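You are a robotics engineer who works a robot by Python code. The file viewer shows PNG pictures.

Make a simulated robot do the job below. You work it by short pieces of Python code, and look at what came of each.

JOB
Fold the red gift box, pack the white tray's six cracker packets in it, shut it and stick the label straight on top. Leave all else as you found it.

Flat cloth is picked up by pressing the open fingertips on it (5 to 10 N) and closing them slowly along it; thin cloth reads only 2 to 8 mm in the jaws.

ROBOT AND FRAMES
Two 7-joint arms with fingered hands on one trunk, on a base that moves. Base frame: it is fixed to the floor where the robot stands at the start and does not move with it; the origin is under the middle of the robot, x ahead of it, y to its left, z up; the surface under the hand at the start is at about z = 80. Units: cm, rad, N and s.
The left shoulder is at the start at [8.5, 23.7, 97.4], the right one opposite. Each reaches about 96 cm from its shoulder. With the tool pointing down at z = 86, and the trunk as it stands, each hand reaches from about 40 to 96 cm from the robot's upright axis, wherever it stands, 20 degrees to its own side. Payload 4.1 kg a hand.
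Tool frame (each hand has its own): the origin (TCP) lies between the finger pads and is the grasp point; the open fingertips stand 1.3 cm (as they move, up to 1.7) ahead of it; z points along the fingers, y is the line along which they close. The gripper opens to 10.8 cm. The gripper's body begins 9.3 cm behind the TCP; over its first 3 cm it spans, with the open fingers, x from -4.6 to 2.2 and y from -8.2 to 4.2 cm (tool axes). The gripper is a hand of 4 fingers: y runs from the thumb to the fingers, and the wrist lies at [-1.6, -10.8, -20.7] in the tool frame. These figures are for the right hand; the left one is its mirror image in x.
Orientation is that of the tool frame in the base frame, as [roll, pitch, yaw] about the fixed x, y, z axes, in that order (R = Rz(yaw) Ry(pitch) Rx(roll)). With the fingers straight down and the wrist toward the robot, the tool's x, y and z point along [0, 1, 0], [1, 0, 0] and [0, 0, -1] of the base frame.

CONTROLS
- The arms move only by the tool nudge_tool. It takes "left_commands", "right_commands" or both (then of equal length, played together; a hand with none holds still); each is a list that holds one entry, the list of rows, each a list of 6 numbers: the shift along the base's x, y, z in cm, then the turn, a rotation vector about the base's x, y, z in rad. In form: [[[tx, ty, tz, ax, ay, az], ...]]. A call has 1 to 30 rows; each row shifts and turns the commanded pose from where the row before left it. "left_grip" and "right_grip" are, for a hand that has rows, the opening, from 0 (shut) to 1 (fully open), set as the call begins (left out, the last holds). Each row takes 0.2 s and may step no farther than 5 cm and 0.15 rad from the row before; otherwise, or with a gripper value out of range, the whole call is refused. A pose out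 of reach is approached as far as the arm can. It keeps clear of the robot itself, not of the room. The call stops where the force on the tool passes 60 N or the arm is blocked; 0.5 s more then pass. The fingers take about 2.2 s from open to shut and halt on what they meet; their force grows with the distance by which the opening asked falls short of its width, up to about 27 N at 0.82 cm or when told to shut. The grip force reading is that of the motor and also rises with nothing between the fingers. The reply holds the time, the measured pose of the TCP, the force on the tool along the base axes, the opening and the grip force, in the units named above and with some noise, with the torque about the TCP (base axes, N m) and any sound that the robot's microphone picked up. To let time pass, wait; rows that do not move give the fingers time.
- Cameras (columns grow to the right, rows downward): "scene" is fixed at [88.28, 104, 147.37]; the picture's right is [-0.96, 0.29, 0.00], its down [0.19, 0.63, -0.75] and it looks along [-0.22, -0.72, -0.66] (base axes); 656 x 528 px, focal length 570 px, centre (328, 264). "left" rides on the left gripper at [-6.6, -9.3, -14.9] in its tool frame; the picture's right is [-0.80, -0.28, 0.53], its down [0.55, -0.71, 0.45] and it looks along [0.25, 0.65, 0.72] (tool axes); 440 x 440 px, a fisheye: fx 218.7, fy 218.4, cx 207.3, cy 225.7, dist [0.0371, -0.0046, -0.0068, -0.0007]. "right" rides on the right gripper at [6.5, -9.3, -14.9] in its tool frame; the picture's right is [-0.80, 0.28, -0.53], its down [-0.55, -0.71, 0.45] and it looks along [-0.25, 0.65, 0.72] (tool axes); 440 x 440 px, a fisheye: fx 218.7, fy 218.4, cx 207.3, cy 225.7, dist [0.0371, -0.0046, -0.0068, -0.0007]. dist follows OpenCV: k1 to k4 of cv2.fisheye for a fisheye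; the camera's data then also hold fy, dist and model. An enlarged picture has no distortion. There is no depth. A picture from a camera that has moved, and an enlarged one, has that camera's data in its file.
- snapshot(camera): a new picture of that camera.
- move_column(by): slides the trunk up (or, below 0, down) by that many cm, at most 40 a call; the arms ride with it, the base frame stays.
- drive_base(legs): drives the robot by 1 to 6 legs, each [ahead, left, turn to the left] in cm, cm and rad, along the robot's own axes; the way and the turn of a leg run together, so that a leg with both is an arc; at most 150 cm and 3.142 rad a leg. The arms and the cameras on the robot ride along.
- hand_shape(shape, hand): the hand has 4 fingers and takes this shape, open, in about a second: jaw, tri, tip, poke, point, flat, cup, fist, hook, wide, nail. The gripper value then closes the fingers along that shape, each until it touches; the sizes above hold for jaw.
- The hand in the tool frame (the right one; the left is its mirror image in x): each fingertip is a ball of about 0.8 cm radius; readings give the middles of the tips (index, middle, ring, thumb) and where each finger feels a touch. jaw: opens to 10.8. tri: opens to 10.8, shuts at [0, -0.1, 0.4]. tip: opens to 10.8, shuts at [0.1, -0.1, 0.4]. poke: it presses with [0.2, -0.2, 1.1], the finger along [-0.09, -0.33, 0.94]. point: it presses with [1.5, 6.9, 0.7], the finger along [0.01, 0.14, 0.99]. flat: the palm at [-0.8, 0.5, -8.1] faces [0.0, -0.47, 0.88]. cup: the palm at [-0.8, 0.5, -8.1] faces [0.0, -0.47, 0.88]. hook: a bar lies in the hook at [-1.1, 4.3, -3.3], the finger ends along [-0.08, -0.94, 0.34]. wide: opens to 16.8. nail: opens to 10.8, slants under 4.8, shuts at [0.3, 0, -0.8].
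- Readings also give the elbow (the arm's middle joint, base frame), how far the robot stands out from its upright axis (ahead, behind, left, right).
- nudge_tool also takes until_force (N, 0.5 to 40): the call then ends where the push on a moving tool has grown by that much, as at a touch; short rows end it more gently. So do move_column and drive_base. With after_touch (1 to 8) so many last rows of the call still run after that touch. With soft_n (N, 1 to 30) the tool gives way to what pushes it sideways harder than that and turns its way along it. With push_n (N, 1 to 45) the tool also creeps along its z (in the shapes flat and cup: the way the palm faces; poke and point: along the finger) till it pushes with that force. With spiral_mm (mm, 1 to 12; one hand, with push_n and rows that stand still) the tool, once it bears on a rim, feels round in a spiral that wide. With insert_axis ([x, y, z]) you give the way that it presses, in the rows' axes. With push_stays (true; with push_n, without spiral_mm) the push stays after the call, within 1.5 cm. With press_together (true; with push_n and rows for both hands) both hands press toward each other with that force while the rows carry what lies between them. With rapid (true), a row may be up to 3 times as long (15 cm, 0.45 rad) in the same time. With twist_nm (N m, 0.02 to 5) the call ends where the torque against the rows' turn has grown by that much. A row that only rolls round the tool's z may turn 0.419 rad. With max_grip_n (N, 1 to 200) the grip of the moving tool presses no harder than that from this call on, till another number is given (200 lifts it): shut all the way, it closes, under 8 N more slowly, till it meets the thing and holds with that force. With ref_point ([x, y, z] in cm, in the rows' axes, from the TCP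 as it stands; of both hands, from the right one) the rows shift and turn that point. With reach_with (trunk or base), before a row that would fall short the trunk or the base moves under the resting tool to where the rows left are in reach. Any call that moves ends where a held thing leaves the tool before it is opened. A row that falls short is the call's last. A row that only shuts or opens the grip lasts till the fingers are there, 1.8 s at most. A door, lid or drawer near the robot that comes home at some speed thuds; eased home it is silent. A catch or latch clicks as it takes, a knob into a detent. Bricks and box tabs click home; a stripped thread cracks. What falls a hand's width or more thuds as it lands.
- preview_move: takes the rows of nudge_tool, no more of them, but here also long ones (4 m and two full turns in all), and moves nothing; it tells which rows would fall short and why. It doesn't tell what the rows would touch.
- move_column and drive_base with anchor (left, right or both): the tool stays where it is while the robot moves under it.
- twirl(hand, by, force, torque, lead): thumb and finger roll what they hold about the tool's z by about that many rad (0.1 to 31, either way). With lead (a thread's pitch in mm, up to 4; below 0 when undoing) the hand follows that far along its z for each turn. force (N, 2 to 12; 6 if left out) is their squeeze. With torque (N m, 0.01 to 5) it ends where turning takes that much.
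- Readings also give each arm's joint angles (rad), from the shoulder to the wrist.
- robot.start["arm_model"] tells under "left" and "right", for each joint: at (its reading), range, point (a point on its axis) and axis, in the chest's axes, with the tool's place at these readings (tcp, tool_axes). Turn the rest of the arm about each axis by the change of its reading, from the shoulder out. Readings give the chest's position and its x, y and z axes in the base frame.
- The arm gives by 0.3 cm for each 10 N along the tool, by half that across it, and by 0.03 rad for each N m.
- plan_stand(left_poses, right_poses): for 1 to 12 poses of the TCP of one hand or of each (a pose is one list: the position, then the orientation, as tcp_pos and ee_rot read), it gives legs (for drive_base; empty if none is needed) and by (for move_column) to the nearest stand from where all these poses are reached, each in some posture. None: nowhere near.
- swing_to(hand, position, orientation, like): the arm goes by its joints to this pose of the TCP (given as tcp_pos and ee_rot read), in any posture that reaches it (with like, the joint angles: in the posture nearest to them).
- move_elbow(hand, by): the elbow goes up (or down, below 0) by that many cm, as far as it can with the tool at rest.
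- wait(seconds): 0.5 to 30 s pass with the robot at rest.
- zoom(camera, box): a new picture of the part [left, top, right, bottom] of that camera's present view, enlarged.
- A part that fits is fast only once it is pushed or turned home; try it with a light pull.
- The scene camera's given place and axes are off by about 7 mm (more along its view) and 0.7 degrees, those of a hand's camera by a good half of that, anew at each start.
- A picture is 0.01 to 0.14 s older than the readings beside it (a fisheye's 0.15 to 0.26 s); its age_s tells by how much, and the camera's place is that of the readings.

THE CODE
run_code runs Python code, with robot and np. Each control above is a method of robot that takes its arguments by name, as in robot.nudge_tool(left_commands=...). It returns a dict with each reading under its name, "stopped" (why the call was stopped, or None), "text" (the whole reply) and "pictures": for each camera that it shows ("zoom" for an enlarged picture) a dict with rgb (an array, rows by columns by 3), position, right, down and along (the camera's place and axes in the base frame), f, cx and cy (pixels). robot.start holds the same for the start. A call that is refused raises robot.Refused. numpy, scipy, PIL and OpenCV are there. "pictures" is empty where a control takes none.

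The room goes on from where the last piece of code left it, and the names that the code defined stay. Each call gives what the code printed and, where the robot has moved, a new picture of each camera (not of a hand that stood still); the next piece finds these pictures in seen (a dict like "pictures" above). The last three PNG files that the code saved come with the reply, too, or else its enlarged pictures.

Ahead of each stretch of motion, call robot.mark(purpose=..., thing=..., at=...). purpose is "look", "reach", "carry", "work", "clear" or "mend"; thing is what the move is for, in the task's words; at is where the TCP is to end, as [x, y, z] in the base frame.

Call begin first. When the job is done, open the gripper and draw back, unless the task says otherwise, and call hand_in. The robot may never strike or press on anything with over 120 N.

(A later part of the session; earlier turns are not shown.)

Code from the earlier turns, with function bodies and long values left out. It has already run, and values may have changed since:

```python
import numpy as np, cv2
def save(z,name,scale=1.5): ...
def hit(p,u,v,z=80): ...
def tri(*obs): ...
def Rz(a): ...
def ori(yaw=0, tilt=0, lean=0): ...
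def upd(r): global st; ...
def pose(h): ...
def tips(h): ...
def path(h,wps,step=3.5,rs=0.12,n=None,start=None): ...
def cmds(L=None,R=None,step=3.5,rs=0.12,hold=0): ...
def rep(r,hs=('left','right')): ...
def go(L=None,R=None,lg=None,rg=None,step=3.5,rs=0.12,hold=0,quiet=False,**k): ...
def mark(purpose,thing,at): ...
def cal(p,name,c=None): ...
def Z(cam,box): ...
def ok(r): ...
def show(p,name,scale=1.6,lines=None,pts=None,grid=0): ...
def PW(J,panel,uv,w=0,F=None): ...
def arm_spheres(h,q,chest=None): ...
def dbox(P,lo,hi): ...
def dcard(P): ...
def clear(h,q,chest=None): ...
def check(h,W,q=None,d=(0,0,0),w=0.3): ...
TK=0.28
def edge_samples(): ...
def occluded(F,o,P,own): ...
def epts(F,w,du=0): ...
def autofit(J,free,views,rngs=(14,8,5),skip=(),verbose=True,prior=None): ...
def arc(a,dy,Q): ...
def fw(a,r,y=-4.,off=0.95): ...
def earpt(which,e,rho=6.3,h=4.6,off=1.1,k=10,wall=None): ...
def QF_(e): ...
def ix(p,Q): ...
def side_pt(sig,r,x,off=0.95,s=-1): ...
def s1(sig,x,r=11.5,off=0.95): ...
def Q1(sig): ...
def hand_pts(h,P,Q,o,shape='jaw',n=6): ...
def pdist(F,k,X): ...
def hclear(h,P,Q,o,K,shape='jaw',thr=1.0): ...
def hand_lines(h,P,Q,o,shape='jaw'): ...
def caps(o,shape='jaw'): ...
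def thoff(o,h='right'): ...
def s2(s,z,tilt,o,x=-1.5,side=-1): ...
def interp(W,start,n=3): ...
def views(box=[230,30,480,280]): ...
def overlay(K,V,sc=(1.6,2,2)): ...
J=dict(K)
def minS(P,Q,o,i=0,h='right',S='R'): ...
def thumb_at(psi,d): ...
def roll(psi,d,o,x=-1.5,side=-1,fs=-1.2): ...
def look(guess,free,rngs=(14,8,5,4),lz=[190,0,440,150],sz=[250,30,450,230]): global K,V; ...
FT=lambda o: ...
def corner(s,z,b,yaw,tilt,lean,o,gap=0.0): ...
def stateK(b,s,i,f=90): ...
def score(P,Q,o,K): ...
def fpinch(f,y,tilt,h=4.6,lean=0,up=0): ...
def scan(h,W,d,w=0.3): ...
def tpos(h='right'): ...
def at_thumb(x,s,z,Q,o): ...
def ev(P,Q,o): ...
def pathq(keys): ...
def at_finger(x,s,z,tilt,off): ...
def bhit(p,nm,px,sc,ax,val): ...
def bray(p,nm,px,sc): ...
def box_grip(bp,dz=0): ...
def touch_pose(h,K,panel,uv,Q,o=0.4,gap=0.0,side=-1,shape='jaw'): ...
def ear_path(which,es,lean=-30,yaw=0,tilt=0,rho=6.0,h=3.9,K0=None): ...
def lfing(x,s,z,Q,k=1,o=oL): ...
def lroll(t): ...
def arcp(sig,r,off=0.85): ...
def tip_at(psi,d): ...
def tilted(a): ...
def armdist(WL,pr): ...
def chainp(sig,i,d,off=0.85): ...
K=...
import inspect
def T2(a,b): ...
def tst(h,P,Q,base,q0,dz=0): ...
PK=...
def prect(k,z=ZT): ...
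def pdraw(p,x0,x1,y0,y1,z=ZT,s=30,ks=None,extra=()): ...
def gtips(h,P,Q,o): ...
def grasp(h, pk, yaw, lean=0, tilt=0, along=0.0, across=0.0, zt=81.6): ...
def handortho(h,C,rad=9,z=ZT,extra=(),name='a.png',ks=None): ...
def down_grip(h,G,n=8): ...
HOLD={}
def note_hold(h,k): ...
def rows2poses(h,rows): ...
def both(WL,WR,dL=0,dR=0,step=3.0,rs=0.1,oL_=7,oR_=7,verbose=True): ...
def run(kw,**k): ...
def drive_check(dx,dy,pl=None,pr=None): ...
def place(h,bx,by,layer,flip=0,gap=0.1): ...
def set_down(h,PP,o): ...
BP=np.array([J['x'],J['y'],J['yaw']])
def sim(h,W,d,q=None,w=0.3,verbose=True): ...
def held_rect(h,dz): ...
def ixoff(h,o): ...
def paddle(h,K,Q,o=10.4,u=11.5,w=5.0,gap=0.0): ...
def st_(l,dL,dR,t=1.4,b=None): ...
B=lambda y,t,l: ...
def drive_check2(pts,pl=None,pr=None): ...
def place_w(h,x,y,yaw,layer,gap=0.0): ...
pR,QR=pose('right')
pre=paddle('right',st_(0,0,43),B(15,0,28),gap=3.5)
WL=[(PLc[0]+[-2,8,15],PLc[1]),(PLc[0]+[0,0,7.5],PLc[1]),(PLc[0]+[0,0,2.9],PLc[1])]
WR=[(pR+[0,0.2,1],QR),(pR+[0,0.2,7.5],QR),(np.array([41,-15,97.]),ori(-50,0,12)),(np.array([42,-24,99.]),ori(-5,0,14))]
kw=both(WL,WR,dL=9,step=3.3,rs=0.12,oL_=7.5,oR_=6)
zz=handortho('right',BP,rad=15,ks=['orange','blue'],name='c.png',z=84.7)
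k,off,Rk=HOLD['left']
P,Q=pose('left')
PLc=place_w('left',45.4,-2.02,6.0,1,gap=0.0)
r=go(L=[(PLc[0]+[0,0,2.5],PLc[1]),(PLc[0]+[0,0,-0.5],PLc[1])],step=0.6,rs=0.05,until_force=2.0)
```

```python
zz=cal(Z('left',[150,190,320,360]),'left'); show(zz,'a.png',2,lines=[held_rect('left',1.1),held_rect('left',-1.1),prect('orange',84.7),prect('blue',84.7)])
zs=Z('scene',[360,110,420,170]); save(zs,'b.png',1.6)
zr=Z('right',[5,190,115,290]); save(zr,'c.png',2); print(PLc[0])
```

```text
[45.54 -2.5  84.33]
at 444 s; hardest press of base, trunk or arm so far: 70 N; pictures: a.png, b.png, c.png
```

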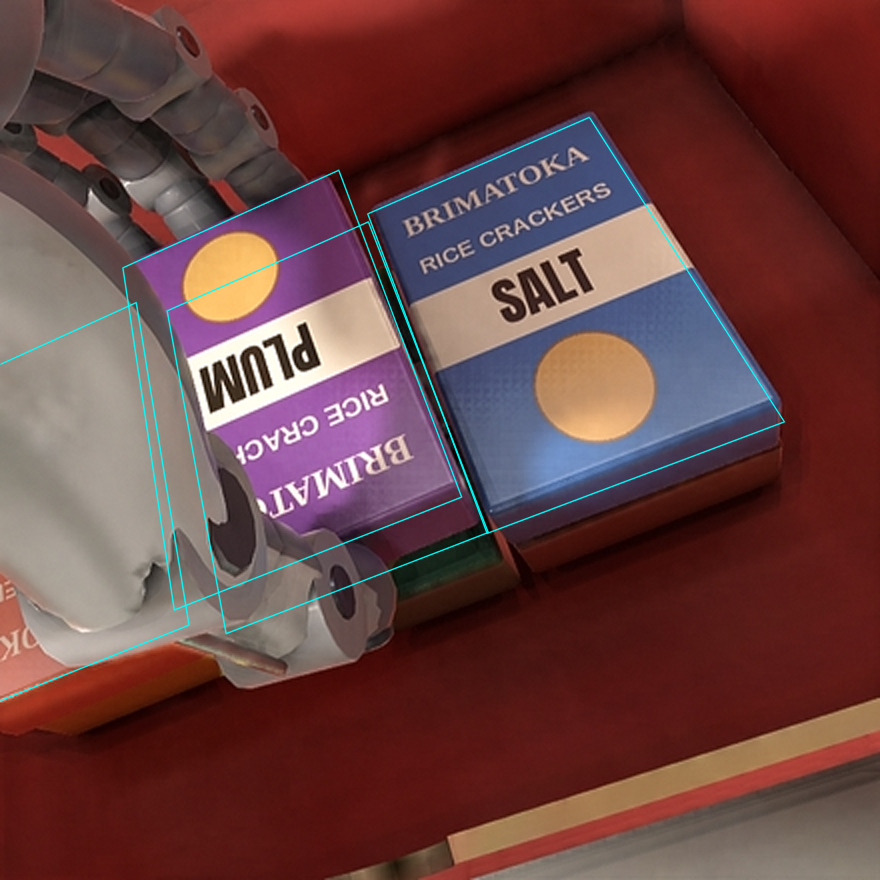

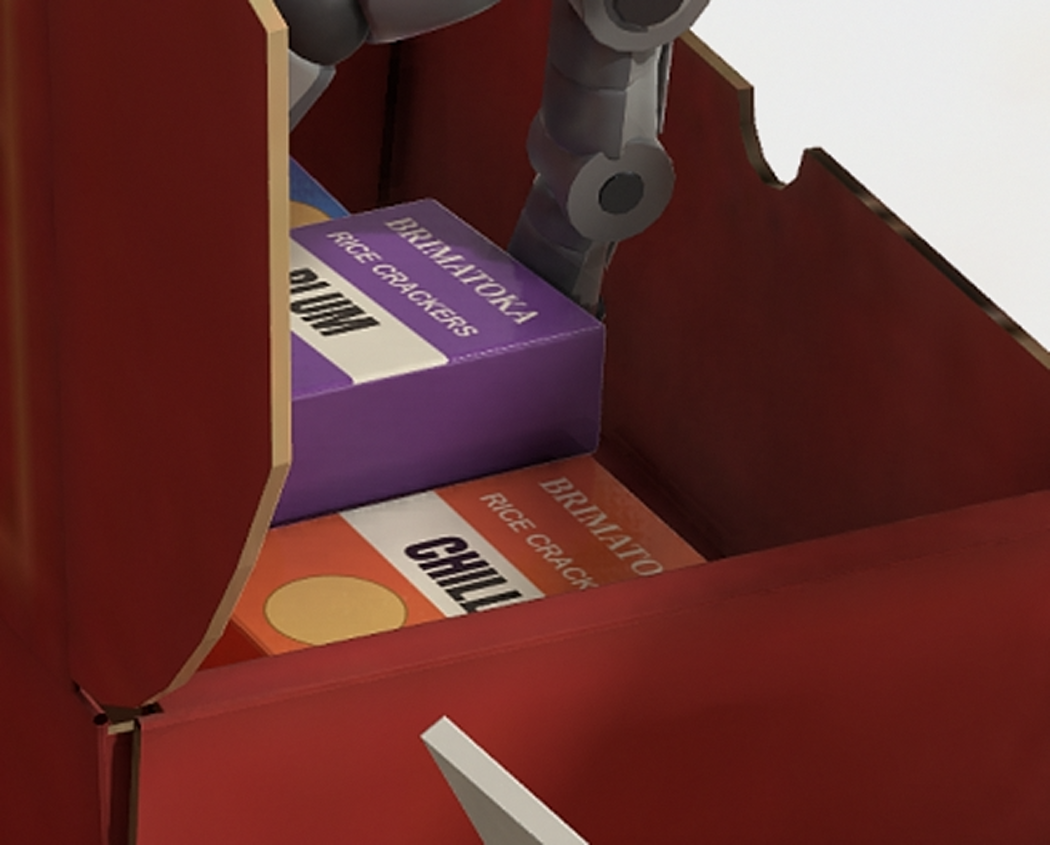

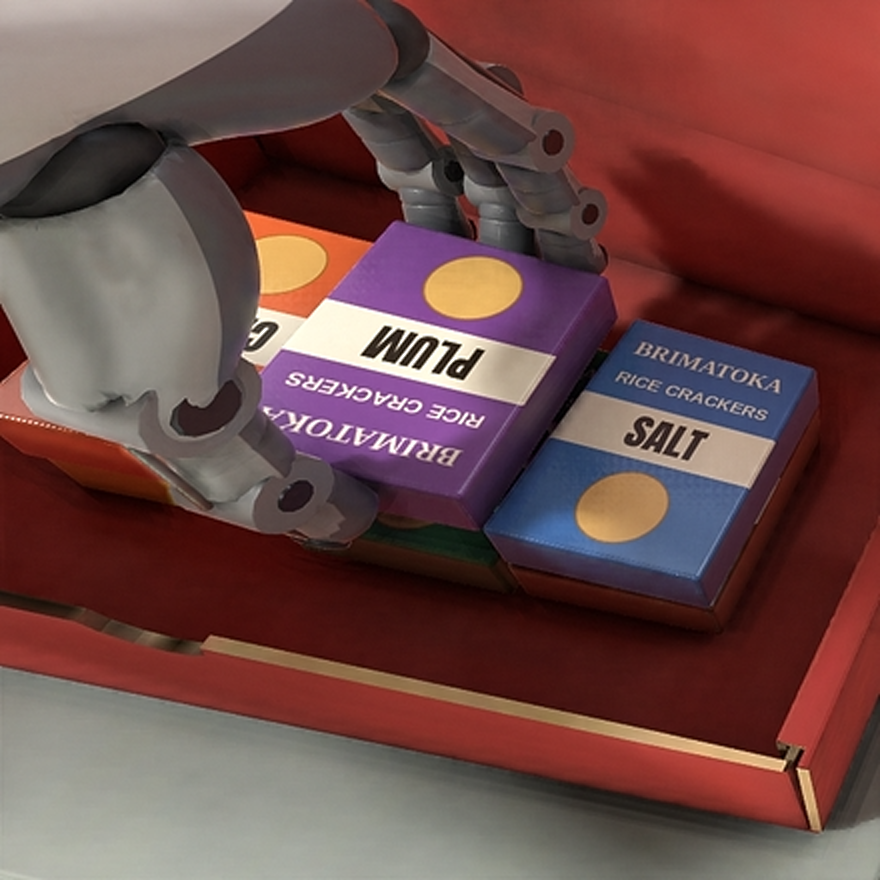

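```python
zsc=cal(zs,'scene'); zrc=cal(zr,'right')
for nm,obs in [('purple near right',[(zsc,432/1.6,199/1.6),(zz,452/2,483/2),(zrc,465/2,494/2)]),('purple far right',[(zz,330/2,175/2),(zrc,607/2,279/2)]),('blue near left',[(zz,492/2,516/2),(zrc,485/2,530/2)]),('blue far left',[(zz,373/2,210/2),(zrc,636/2,321/2)]),('blue near right',[(zz,778/2,400/2),(zrc,700/2,580/2)])]:
    print(nm,tri(*obs))
print('purple near left',hit(zsc,604/1.6,325/1.6,86.7),hit(zsc,597/1.6,450/1.6,84.7),'orange edge',hit(zsc,597/1.6,458/1.6,84.7),hit(zsc,705/1.6,560/1.6,84.7))
print('purple far left',hit(zrc,397/2,222/2,86.7))
```

```text
purple near right (array([42.24, -5.18, 86.25]), [0.06, 0.14, 0.16])
purple far right (array([49.6 , -4.08, 86.1 ]), [0.01, 0.01])
blue near left (array([42.21, -5.29, 84.18]), [0.01, 0.01])
blue far left (array([49.69, -4.53, 84.16]), [0.03, 0.03])
blue near right (array([ 42.82, -10.74,  84.14]), [0.04, 0.04])
purple near left [41.45  0.25 86.7 ] [41.52  0.55 84.7 ] orange edge [41.62  0.79 84.7 ] [41.21  4.22 84.7 ]
purple far left [48.63  1.05 86.7 ]
at 444 s; hardest press of base, trunk or arm so far: 70 N; pictures: none, as the robot has not moved
```

```python
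P,Q=pose('left'); Q2=Rz(-2.2)@Q; T=P+[0,0.1,0]; T[2]=84.33
r=go(L=[(T+[0,0,1.7],Q2),(T+[0,0,-0.5],Q2)],step=0.5,rs=0.05,until_force=2.5)
assert r['left_tcp_pos'][2]<T[2]+0.4
r=upd(robot.nudge_tool(left_commands=[[[0.]*6]],left_grip=8.1/10.8)); rep(r,['left'])
```

```text
t 445.6 stopped: stopped in row 6 (left hand): the force on the tool changed by as much as was asked; the commanded pose now lies on the row's line, as far along as the tool got
  left p [45.54, -2.36, 84.23] rot [3.121, 0.201, 1.68] F [0.4, 0.0, 1.4] T [-0.05, 0.04, 0.0] open 7.01 ff 8.0
  | left_touch: [[-0.8, 3.68, 0.44], [0.89, 3.69, 0.51], [2.67, 3.78, 0.0], [0.51, -3.81, 0.27]]
  | left joints allow a turn about the tool's z of: [5.76, -1.222]
  | hardest press of base, trunk or arm so far: 70 N
  | stops so far: 1
  | stopped in row 6 (left hand): the force on the tool changed by as much as was asked; the commanded pose now lies on the row's line, as far along as the tool got
t 447.3 stopped: None
  left p [45.4, -2.49, 84.26] rot [3.119, 0.201, 1.681] F [0.4, 0.0, -0.3] T [0.01, -0.02, -0.01] open 7.99 ff 0.1
  | left_mean force: [0.09, 0.11, 0.37]
  | right_mean force: [0.01, 0.05, 0.2]
  | left joints allow a turn about the tool's z of: [5.76, -1.222]
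  | hardest press of base, trunk or arm so far: 70 N
  | stops so far: 1
at 447 s; hardest press of base, trunk or arm so far: 70 N; pictures: scene, left
```

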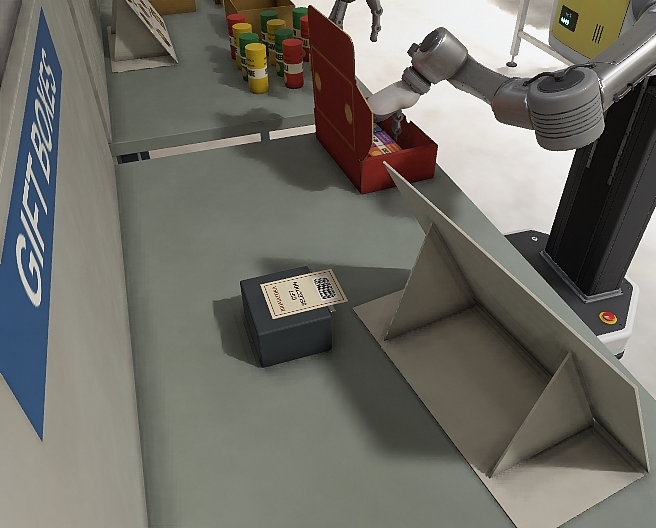

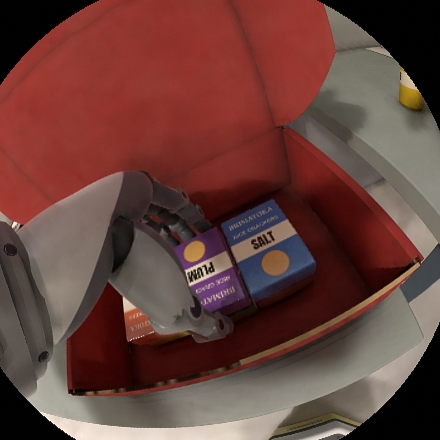

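```python
src=inspect.getsource(caps).replace('3.7+0.27*o,-3.9-0.05*o','5.15+0.155*o,-3.9').replace('2.3+0.4*o,zt-1.7','2.45+0.4*o,zt-1.8'); exec(src)
look(dict(),['x','y','yaw','f','b','l','dL','dR'],lz=[150,0,440,330],sz=[280,0,470,220]); J.update(K); BP=np.array([J['x'],J['y'],J['yaw']])
OP=10.4
def padL(l,th,ang,**k): return paddle('left',st_(l,th,43),B(*ang),o=OP,**{'u':9.8,'w':5.5,**k})
def padR(l,th,ang,**k): return paddle('right',st_(l,0,th),B(*ang),o=OP,**{'u':10.3,'w':5.2,**k})
seq=[(0,0,43,(-92,8,-12),(8,0,15)),(7,10,44,(-92,10,-11),(8,0,15)),(10,24,50,(-90,14,-8),(8,0,15)),(10,45,63,(-86,20,-4),(8,0,15)),(10,70,79,(-80,25,0),(9,0,16)),(10,99,99,(-75,27,0),(10,0,17)),(30,99,99,(-72,27,0),(11,0,18)),(51,99,99,(-68,27,0),(12,0,19))]
WLp=[];WRp=[]
for l,a,b_,ql,qr in seq:
    K2=st_(l,a,b_); pl_=padL(l,a,ql); pr_=padR(l,b_,qr); WLp.append(pl_); WRp.append(pr_)
    print(l,a,pl_[0].round(1),hclear('left',*pl_,OP,K2),pr_[0].round(1),hclear('right',*pr_,OP,K2))
pL,QL=pose('left'); preL=padL(0,0,seq[0][3],gap=1.0); preR=padR(0,43,seq[0][4],gap=1.0)
WL=[(pL+[0,0,7.5],QL),(np.array([44,10,101.]),ori(-30,3,-12)),(np.array([48,20,106.]),ori(-70,6,-12)),(preL[0]+[1.5,0.5,8],preL[1]),preL]
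WR=[(np.array([47,-25,98.5]),B(4,0,15)),preR]
kw=both(WL,WR,dR=10,step=3.2,rs=0.12,oL_=OP,oR_=OP); print(robot.preview_move(**kw)['text'][:300])
print([hclear('left',P,Q,9 if i<3 else OP,J,thr=1.5) for i,(P,Q) in enumerate(rows2poses('left',kw['left_commands'][0]))])
print([hclear('right',P,Q,OP,J,thr=1.5) for P,Q in rows2poses('right',kw['right_commands'][0])])
print(robot.preview_move(**cmds(WL+WLp,WR+WRp,8,0.25))['text'][:500])
q=sim('left',interp(WL+WLp,pose('left'),3),(0,0,0)); q=sim('right',interp(WR+WRp,pose('right'),3),(0,0,0))
```

```text
x=45.80(0.0) y=-2.56(0.0) yaw=5.56(0.1) f=91.70(1.4) b=84.91(0.5) l=1.57(0.6) dL=0.52(0.9) dR=43.96(0.7) n [97, 26, 58, 57] med 0.56
0 0 [55.6 21.9 97. ] {'dL': ('ix3', -0.0)} [ 48.9 -20.6  98.6] {'dR': ('ix3', -0.0)}
7 10 [53.4 21.7 96.9] {'dL': ('ix3', -0.0)} [ 47.6 -20.6  98.3] {'dR': ('ix3', -0.0)}
10 24 [51.4 21.3 96.4] {'dL': ('ix3', -0.0)} [ 46.6 -20.4  98.1] {'dR': ('ix3', -0.0)}
10 45 [49.2 20.2 95.7] {'dL': ('ix3', -0.0)} [ 45.7 -19.6  98. ] {'dR': ('ix3', -0.0)}
10 70 [47.2 18.1 95.1] {'dL': ('ix3', -0.0)} [ 44.9 -18.5  97.9] {'dR': ('ix3', -0.0)}
10 99 [46.2 15.2 94.9] {'dL': ('ix3', -0.0)} [ 44.4 -16.9  97.9] {'dR': ('ix3', -0.0)}
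30 99 [43.2 14.9 92.1] {'dL': ('ix3', -0.0)} [ 41.5 -17.3  95.2] {'dR': ('ix3', -0.0)}
51 99 [41.1 14.6 88.4] {'dL': ('ix3', -0.0)} [ 39.7 -17.6  91.5] {'l': ('ix1', 0.8), 'dR': ('ix3', -0.0)}
20 rows; min armdist,cardL,cardR,tableL,tableR,tubes,-err [11.1  2.5 58.  13.4 24.4 20.2 -0. ] [ 1 19 13  0 11 11 11]
every row is in reach
left fingertips at the last pose, as now bent (base frame): [[56.0, 17.2, 97.4], [57.7, 17.2, 96.9], [59.6, 17.3, 97.0], [56.9, 26.9, 95.9]]
right fingertips at the last pose, as now bent (base frame): [[53.1, -19.3, 98.4], [53.6, -21.1, 97.9], [54.1, -22.9, 97.8], [46.1, -22.3
[{'f': ('th2', 1.4)}, {}, {}, {}, {}, {}, {}, {}, {'l': ('ri1', 1.5)}, {'dL': ('ri2', 1.4)}, {'dL': ('ri3', 1.4)}, {'dL': ('ri3', 1.5)}, {}, {}, {}, {}, {}, {}, {}, {'dL': ('ix3', 1.3)}]
[{}, {}, {}, {}, {}, {}, {}, {}, {}, {}, {}, {}, {}, {'dR': ('ix3', 1.3)}, {'dR': ('ix3', 1.3)}, {'dR': ('ix3', 1.3)}, {'dR': ('ix3', 1.3)}, {'dR': ('ix3', 1.3)}, {'dR': ('ix3', 1.3)}, {'dR': ('ix3', 1.3)}]
every row is in reach
left fingertips at the last pose, as now bent (base frame): [[42.4, 10.3, 90.2], [44.1, 11.1, 90.1], [45.6, 12.1, 90.6], [39.7, 18.7, 86.0]]
right fingertips at the last pose, as now bent (base frame): [[42.9, -15.4, 91.4], [43.5, -17.2, 90.7], [44.1, -18.9, 90.5], [36.1, -18.9, 91.0]]
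left -err,card,table,jl [-0.01  2.5  12.8   0.25] q [ 0.67  1.3  -0.96  2.22  1.37 -0.31 -0.13] elb [  9.  56. 109.]
right -err,card,table,jl [-0.01 58.9  17.    0.39] q [ 1.81  1.22 -2.05  2.01 -1.88  0.34 -1.95] elb [ 19. -52. 130.]
at 447 s; hardest press of base, trunk or arm so far: 70 N; pictures: scene, a.png, b.png, c.png
```

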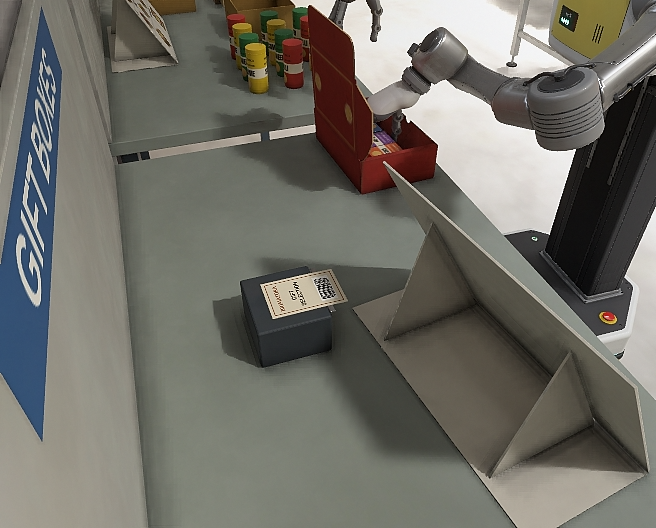

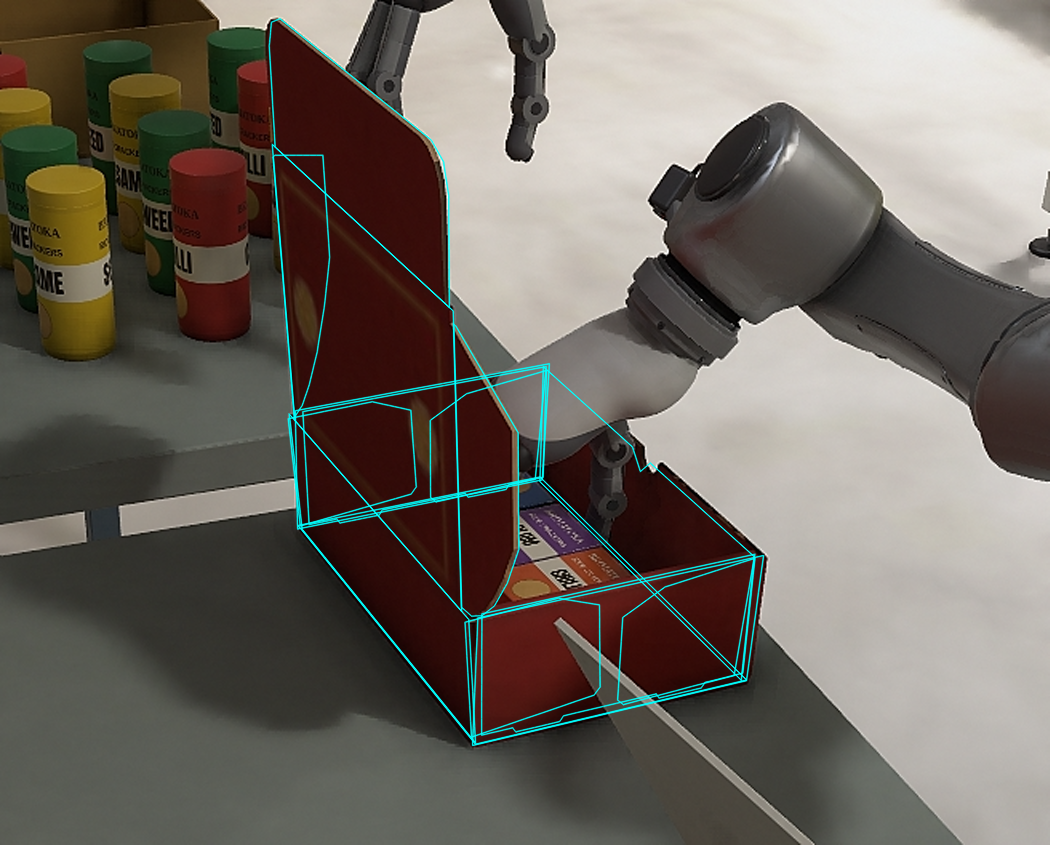

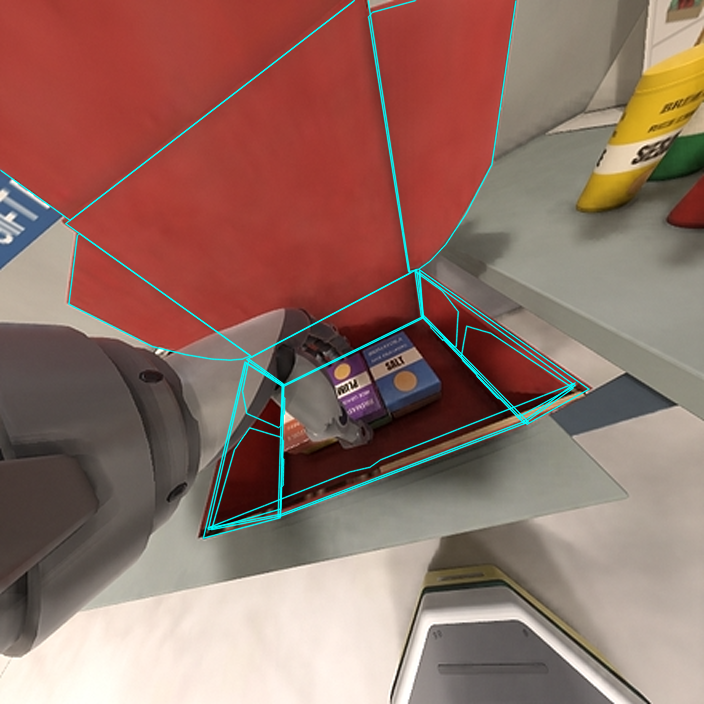

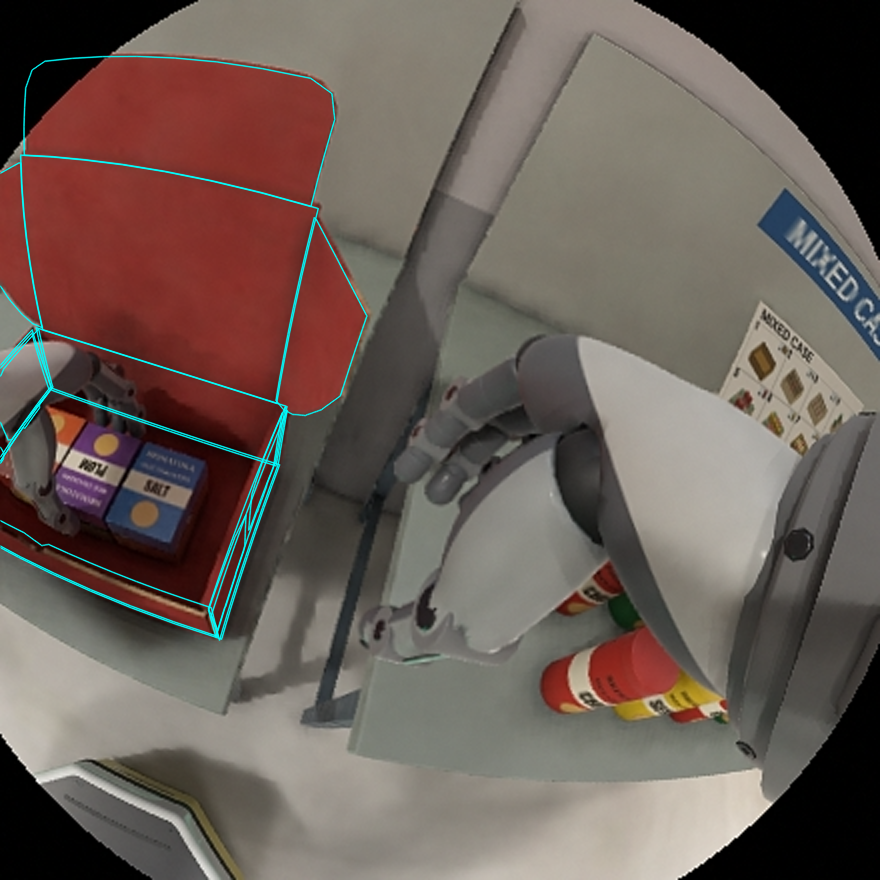

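```python
J.update(f=89.0,b=86.3,l=0.0,dL=0.3,dR=43.5)
seq=[(0,0,43.5,(-78,-6,-12),(8,0,15)),(7,10,44,(-78,-2,-11),(8,0,15)),(10,24,50,(-78,5,-8),(8,0,15)),(10,45,63,(-78,15,-4),(8,0,15)),(10,70,79,(-76,23,0),(9,0,16)),(10,99,99,(-74,27,0),(10,0,17)),(30,99,99,(-72,27,0),(11,0,18)),(51,99,99,(-68,27,0),(12,0,19))]
WLp=[];WRp=[]
for l,a,b_,ql,qr in seq:
    K2=st_(l,a,b_); pl_=padL(l,a,ql); pr_=padR(l,b_,qr); WLp.append(pl_); WRp.append(pr_)
    print(l,a,pl_[0].round(1),hclear('left',*pl_,OP,K2),pr_[0].round(1),hclear('right',*pr_,OP,K2))
preL=padL(0,0,seq[0][3],gap=0.9); preR=padR(0,43.5,seq[0][4],gap=0.9)
WL=[(pL+[0,0,7.5],QL),(np.array([43,10,102.]),ori(-30,0,-12)),(np.array([48,19,106.5]),ori(-62,-3,-12)),(preL[0]+[1.2,0.3,8],preL[1]),preL]
WR=[(np.array([47,-25,98.5]),B(4,0,15)),preR]
kw=both(WL,WR,dR=10,step=3.2,rs=0.12,oL_=OP,oR_=OP); print(robot.preview_move(**kw)['text'][:100])
print([hclear('left',P,Q,8 if i<3 else OP,J,thr=1.5) for i,(P,Q) in enumerate(rows2poses('left',kw['left_commands'][0]))])
print(robot.preview_move(**cmds(WL+WLp,WR+WRp,8,0.25))['text'][:100])
q=sim('left',interp(WL+WLp,pose('left'),3),(0,0,0))
```

```text
0 0 [53.7 21.8 98.5] {'dL': ('ix3', -0.0)} [ 48.5 -20.6  98.6] {'dR': ('ix3', -0.0)}
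7 10 [51.5 21.7 98.2] {'dL': ('ix3', -0.0)} [ 47.2 -20.7  98.2] {'dR': ('ix3', -0.0)}
10 24 [49.7 21.4 97.3] {'dL': ('ix3', -0.0)} [ 46.2 -20.4  98. ] {'dR': ('ix3', -0.0)}
10 45 [47.9 20.2 96.1] {'dL': ('ix3', -0.0)} [ 45.3 -19.7  97.9] {'dR': ('ix3', -0.0)}
10 70 [46.3 18.1 95.2] {'dL': ('ix3', -0.0)} [ 44.5 -18.6  97.8] {'dR': ('ix3', -0.0)}
10 99 [45.7 15.2 94.7] {'dL': ('ix3', -0.0)} [ 44.  -16.9  97.8] {'dR': ('ix3', -0.0)}
30 99 [42.9 14.9 91.9] {'dL': ('ix3', -0.0)} [ 41.2 -17.3  95. ] {'dR': ('ix3', -0.0)}
51 99 [40.9 14.6 88.2] {'dL': ('ix2', -0.0)} [ 39.4 -17.6  91.2] {'l': ('ix1', 0.7), 'dR': ('ix3', -0.0)}
18 rows; min armdist,cardL,cardR,tableL,tableR,tubes,-err [11.1  8.9 58.  13.4 24.4 20.2 -0. ] [ 1 17 13  0 12 11 11]
every row is in reach
left fingertips at the last pose, as now bent (base frame): [[55.2, 17.1, 97.8
[{}, {}, {}, {}, {}, {}, {}, {}, {}, {}, {'dL': ('ri3', 1.4)}, {}, {}, {}, {}, {}, {'dL': ('ix3', 1.2)}, {'dL': ('ix3', 0.9)}]
every row is in reach
left fingertips at the last pose, as now bent (base frame): [[42.2, 10.3, 90.0
left -err,card,table,jl [-0.01  8.9  12.8   0.24] q [ 0.66  1.3  -0.95  2.23  1.36 -0.31 -0.12] elb [  9.  56. 108.]
at 447 s; hardest press of base, trunk or arm so far: 70 N; pictures: scene
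```

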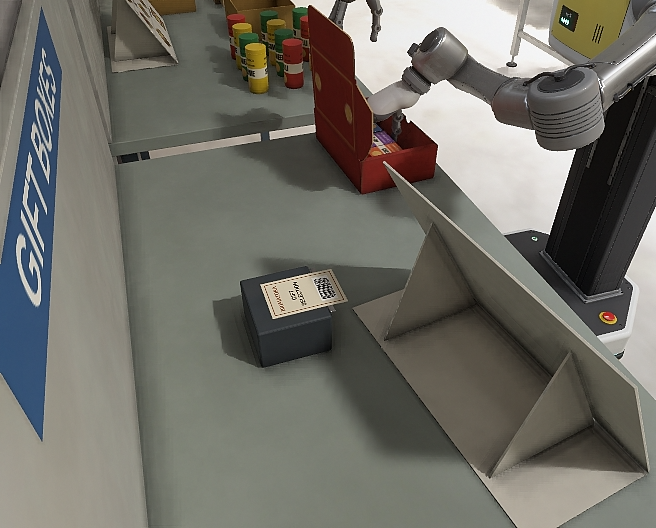

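```python
mark('reach','red gift box (dust flaps)',preL[0])
r=ok(run(kw,left_grip=OP/10.8,right_grip=OP/10.8,max_grip_n=200))
print(r['left_joint angles'],r['left_elbow'],r['right_joint angles'],r['right_elbow'])
look(dict(),['x','y','yaw','l','dL','dR'],lz=[150,60,400,310],sz=[280,0,470,220])
print(tips('left')[0],PW(J,'dL',[[16.35+9.8,17.55,-TK-1.7]]),tips('right')[0],PW(J,'dR',[[16.35+10.3,-17.25,-TK-1.7]]))
```

```text
t 451.8 stopped: None
  left p [54.77, 22.04, 98.45] rot [-3.032, 0.21, 0.331] F [0.3, 0.0, -0.2] T [0.02, 0.0, 0.0] open 10.45 ff 0.1
  right p [49.28, -20.97, 98.46] rot [-3.141, -0.265, 1.807] F [-0.4, -0.3, -0.8] T [0.0, 0.02, 0.0] open 10.56 ff 0.0
  | left joints allow a turn about the tool's z of: [0.698, -3.491]
  | right joints allow a turn about the tool's z of: [6.283, -0.175]
  | hardest press of base, trunk or arm so far: 70 N
  | stops so far: 1
[1.368, 1.005, -1.103, 1.34, 2.056, -1.356, -0.588] [24.89, 44.19, 119.02] [1.864, 1.236, -2.019, 1.74, -1.34, 0.454, -2.513] [17.87, -51.79, 131.91]
x=45.73(0.0) y=-2.55(0.0) yaw=5.37(0.1) l=-0.43(0.1) dL=0.22(0.4) dR=44.95(0.5) n [106, 122, 74, 129] med 0.40
[55.64 16.03 97.69] [[55.39 15.91 97.54]] [ 54.84 -18.65  98.28] [[ 54.76 -18.76  98.3 ]]
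at 452 s; hardest press of base, trunk or arm so far: 70 N; pictures: scene, right, left, a.png, b.png, c.png
```

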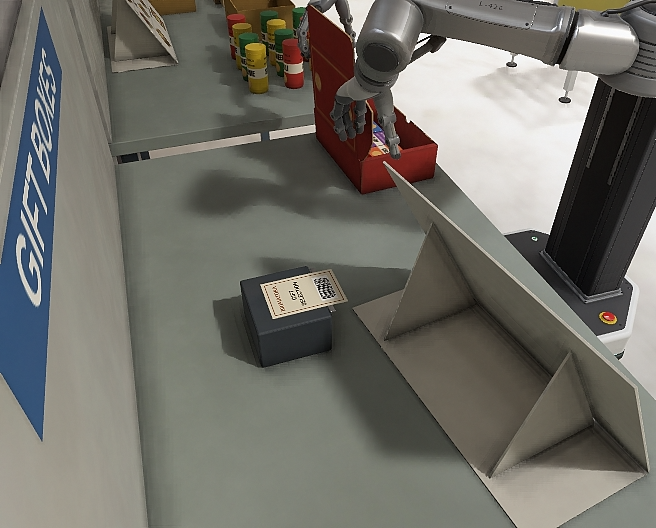

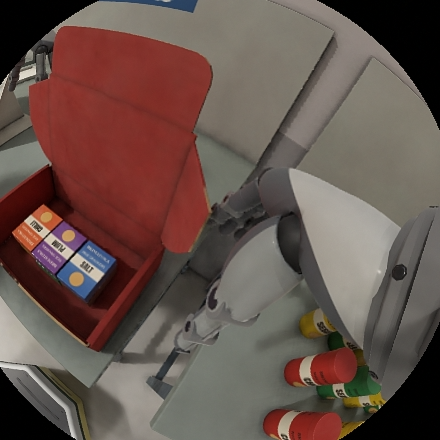

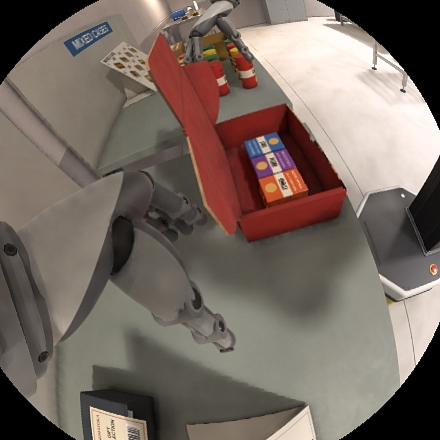

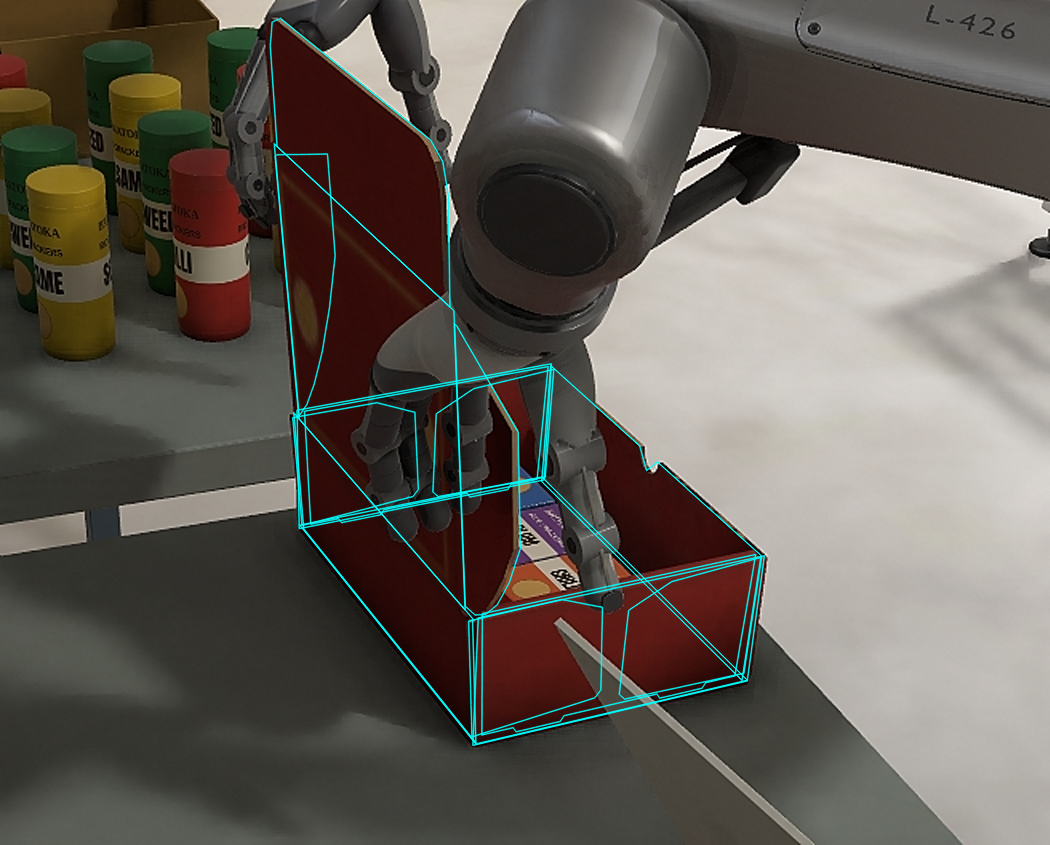

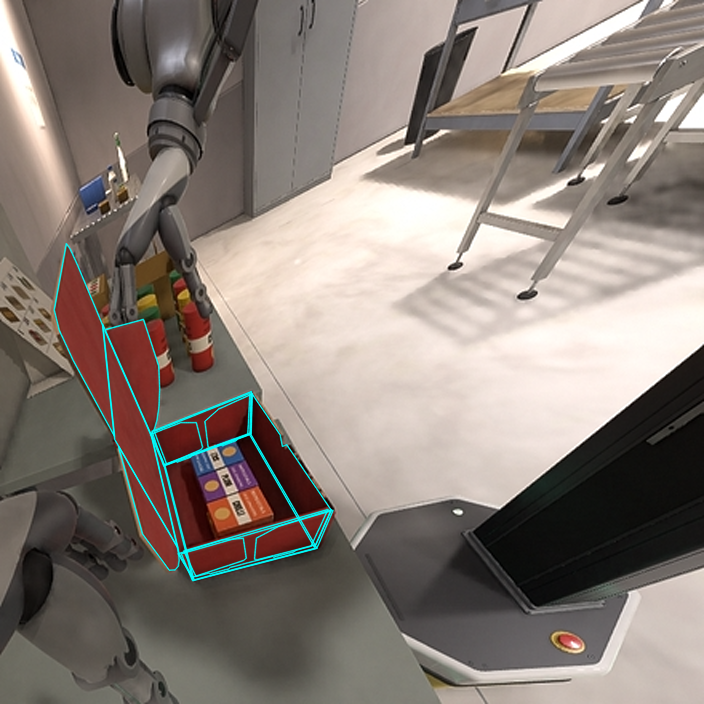

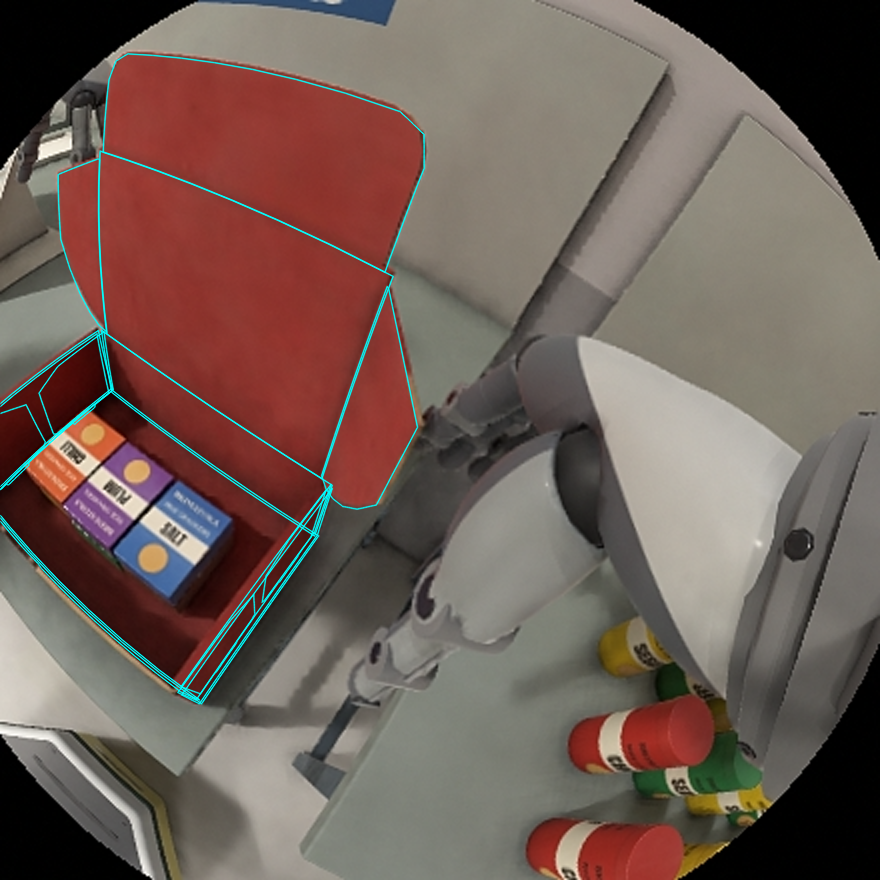

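```python
J.update(x=45.75,y=-2.55,yaw=5.42); BP=np.array([J['x'],J['y'],J['yaw']])
WLp=[padL(l,a,ql) for l,a,b_,ql,qr in seq]; WRp=[padR(l,b_,qr) for l,a,b_,ql,qr in seq]
def synced(WL,WR,n):
    a=[];b=[]; sl=pose('left'); sr=pose('right')
    for i,(wl,wr) in enumerate(zip(WL,WR)):
        m=n if np.isscalar(n) else n[i]
        a+=path('left',[wl],n=m,start=sl); b+=path('right',[wr],n=m,start=sr); sl,sr=wl,wr
    return dict(left_commands=[a],right_commands=[b])
mark('work','red gift box (dust flaps)',WLp[5][0])
r=ok(run(synced(WLp[:4],WRp[:4],[1,2,2,3])))
look(dict(l=12,dL=42,dR=60),['x','y','yaw','b','l','dL','dR'],lz=[120,60,370,310],sz=[280,0,470,220])
```

```text
t 454.6 stopped: None
  left p [47.89, 20.23, 96.2] rot [2.875, 0.067, 0.283] F [1.7, 0.4, -0.1] T [-0.01, 0.01, 0.03] open 10.28 ff 0.1
  right p [45.09, -19.7, 98.03] rot [-3.141, -0.255, 1.805] F [0.3, -1.1, 0.3] T [0.02, 0.01, -0.02] open 10.52 ff 0.0
  | left_touch: [[-1.88, 4.82, -4.17], -, -, -]
  | right_touch: [[1.58, 5.05, -1.07], -, -, -]
  | left joints allow a turn about the tool's z of: [2.618, -0.524]
  | right joints allow a turn about the tool's z of: [6.283, 0.0]
  | hardest press of base, trunk or arm so far: 70 N
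  | stops so far: 1
x=42.73(0.0) y=-2.46(0.0) yaw=13.41(0.1) b=85.24(0.4) l=4.51(0.6) dL=3.63(0.4) dR=53.08(0.5) n [102, 122, 60, 107] med 0.53
at 455 s; hardest press of base, trunk or arm so far: 70 N; pictures: scene, right, left, a.png, b.png, c.png
```

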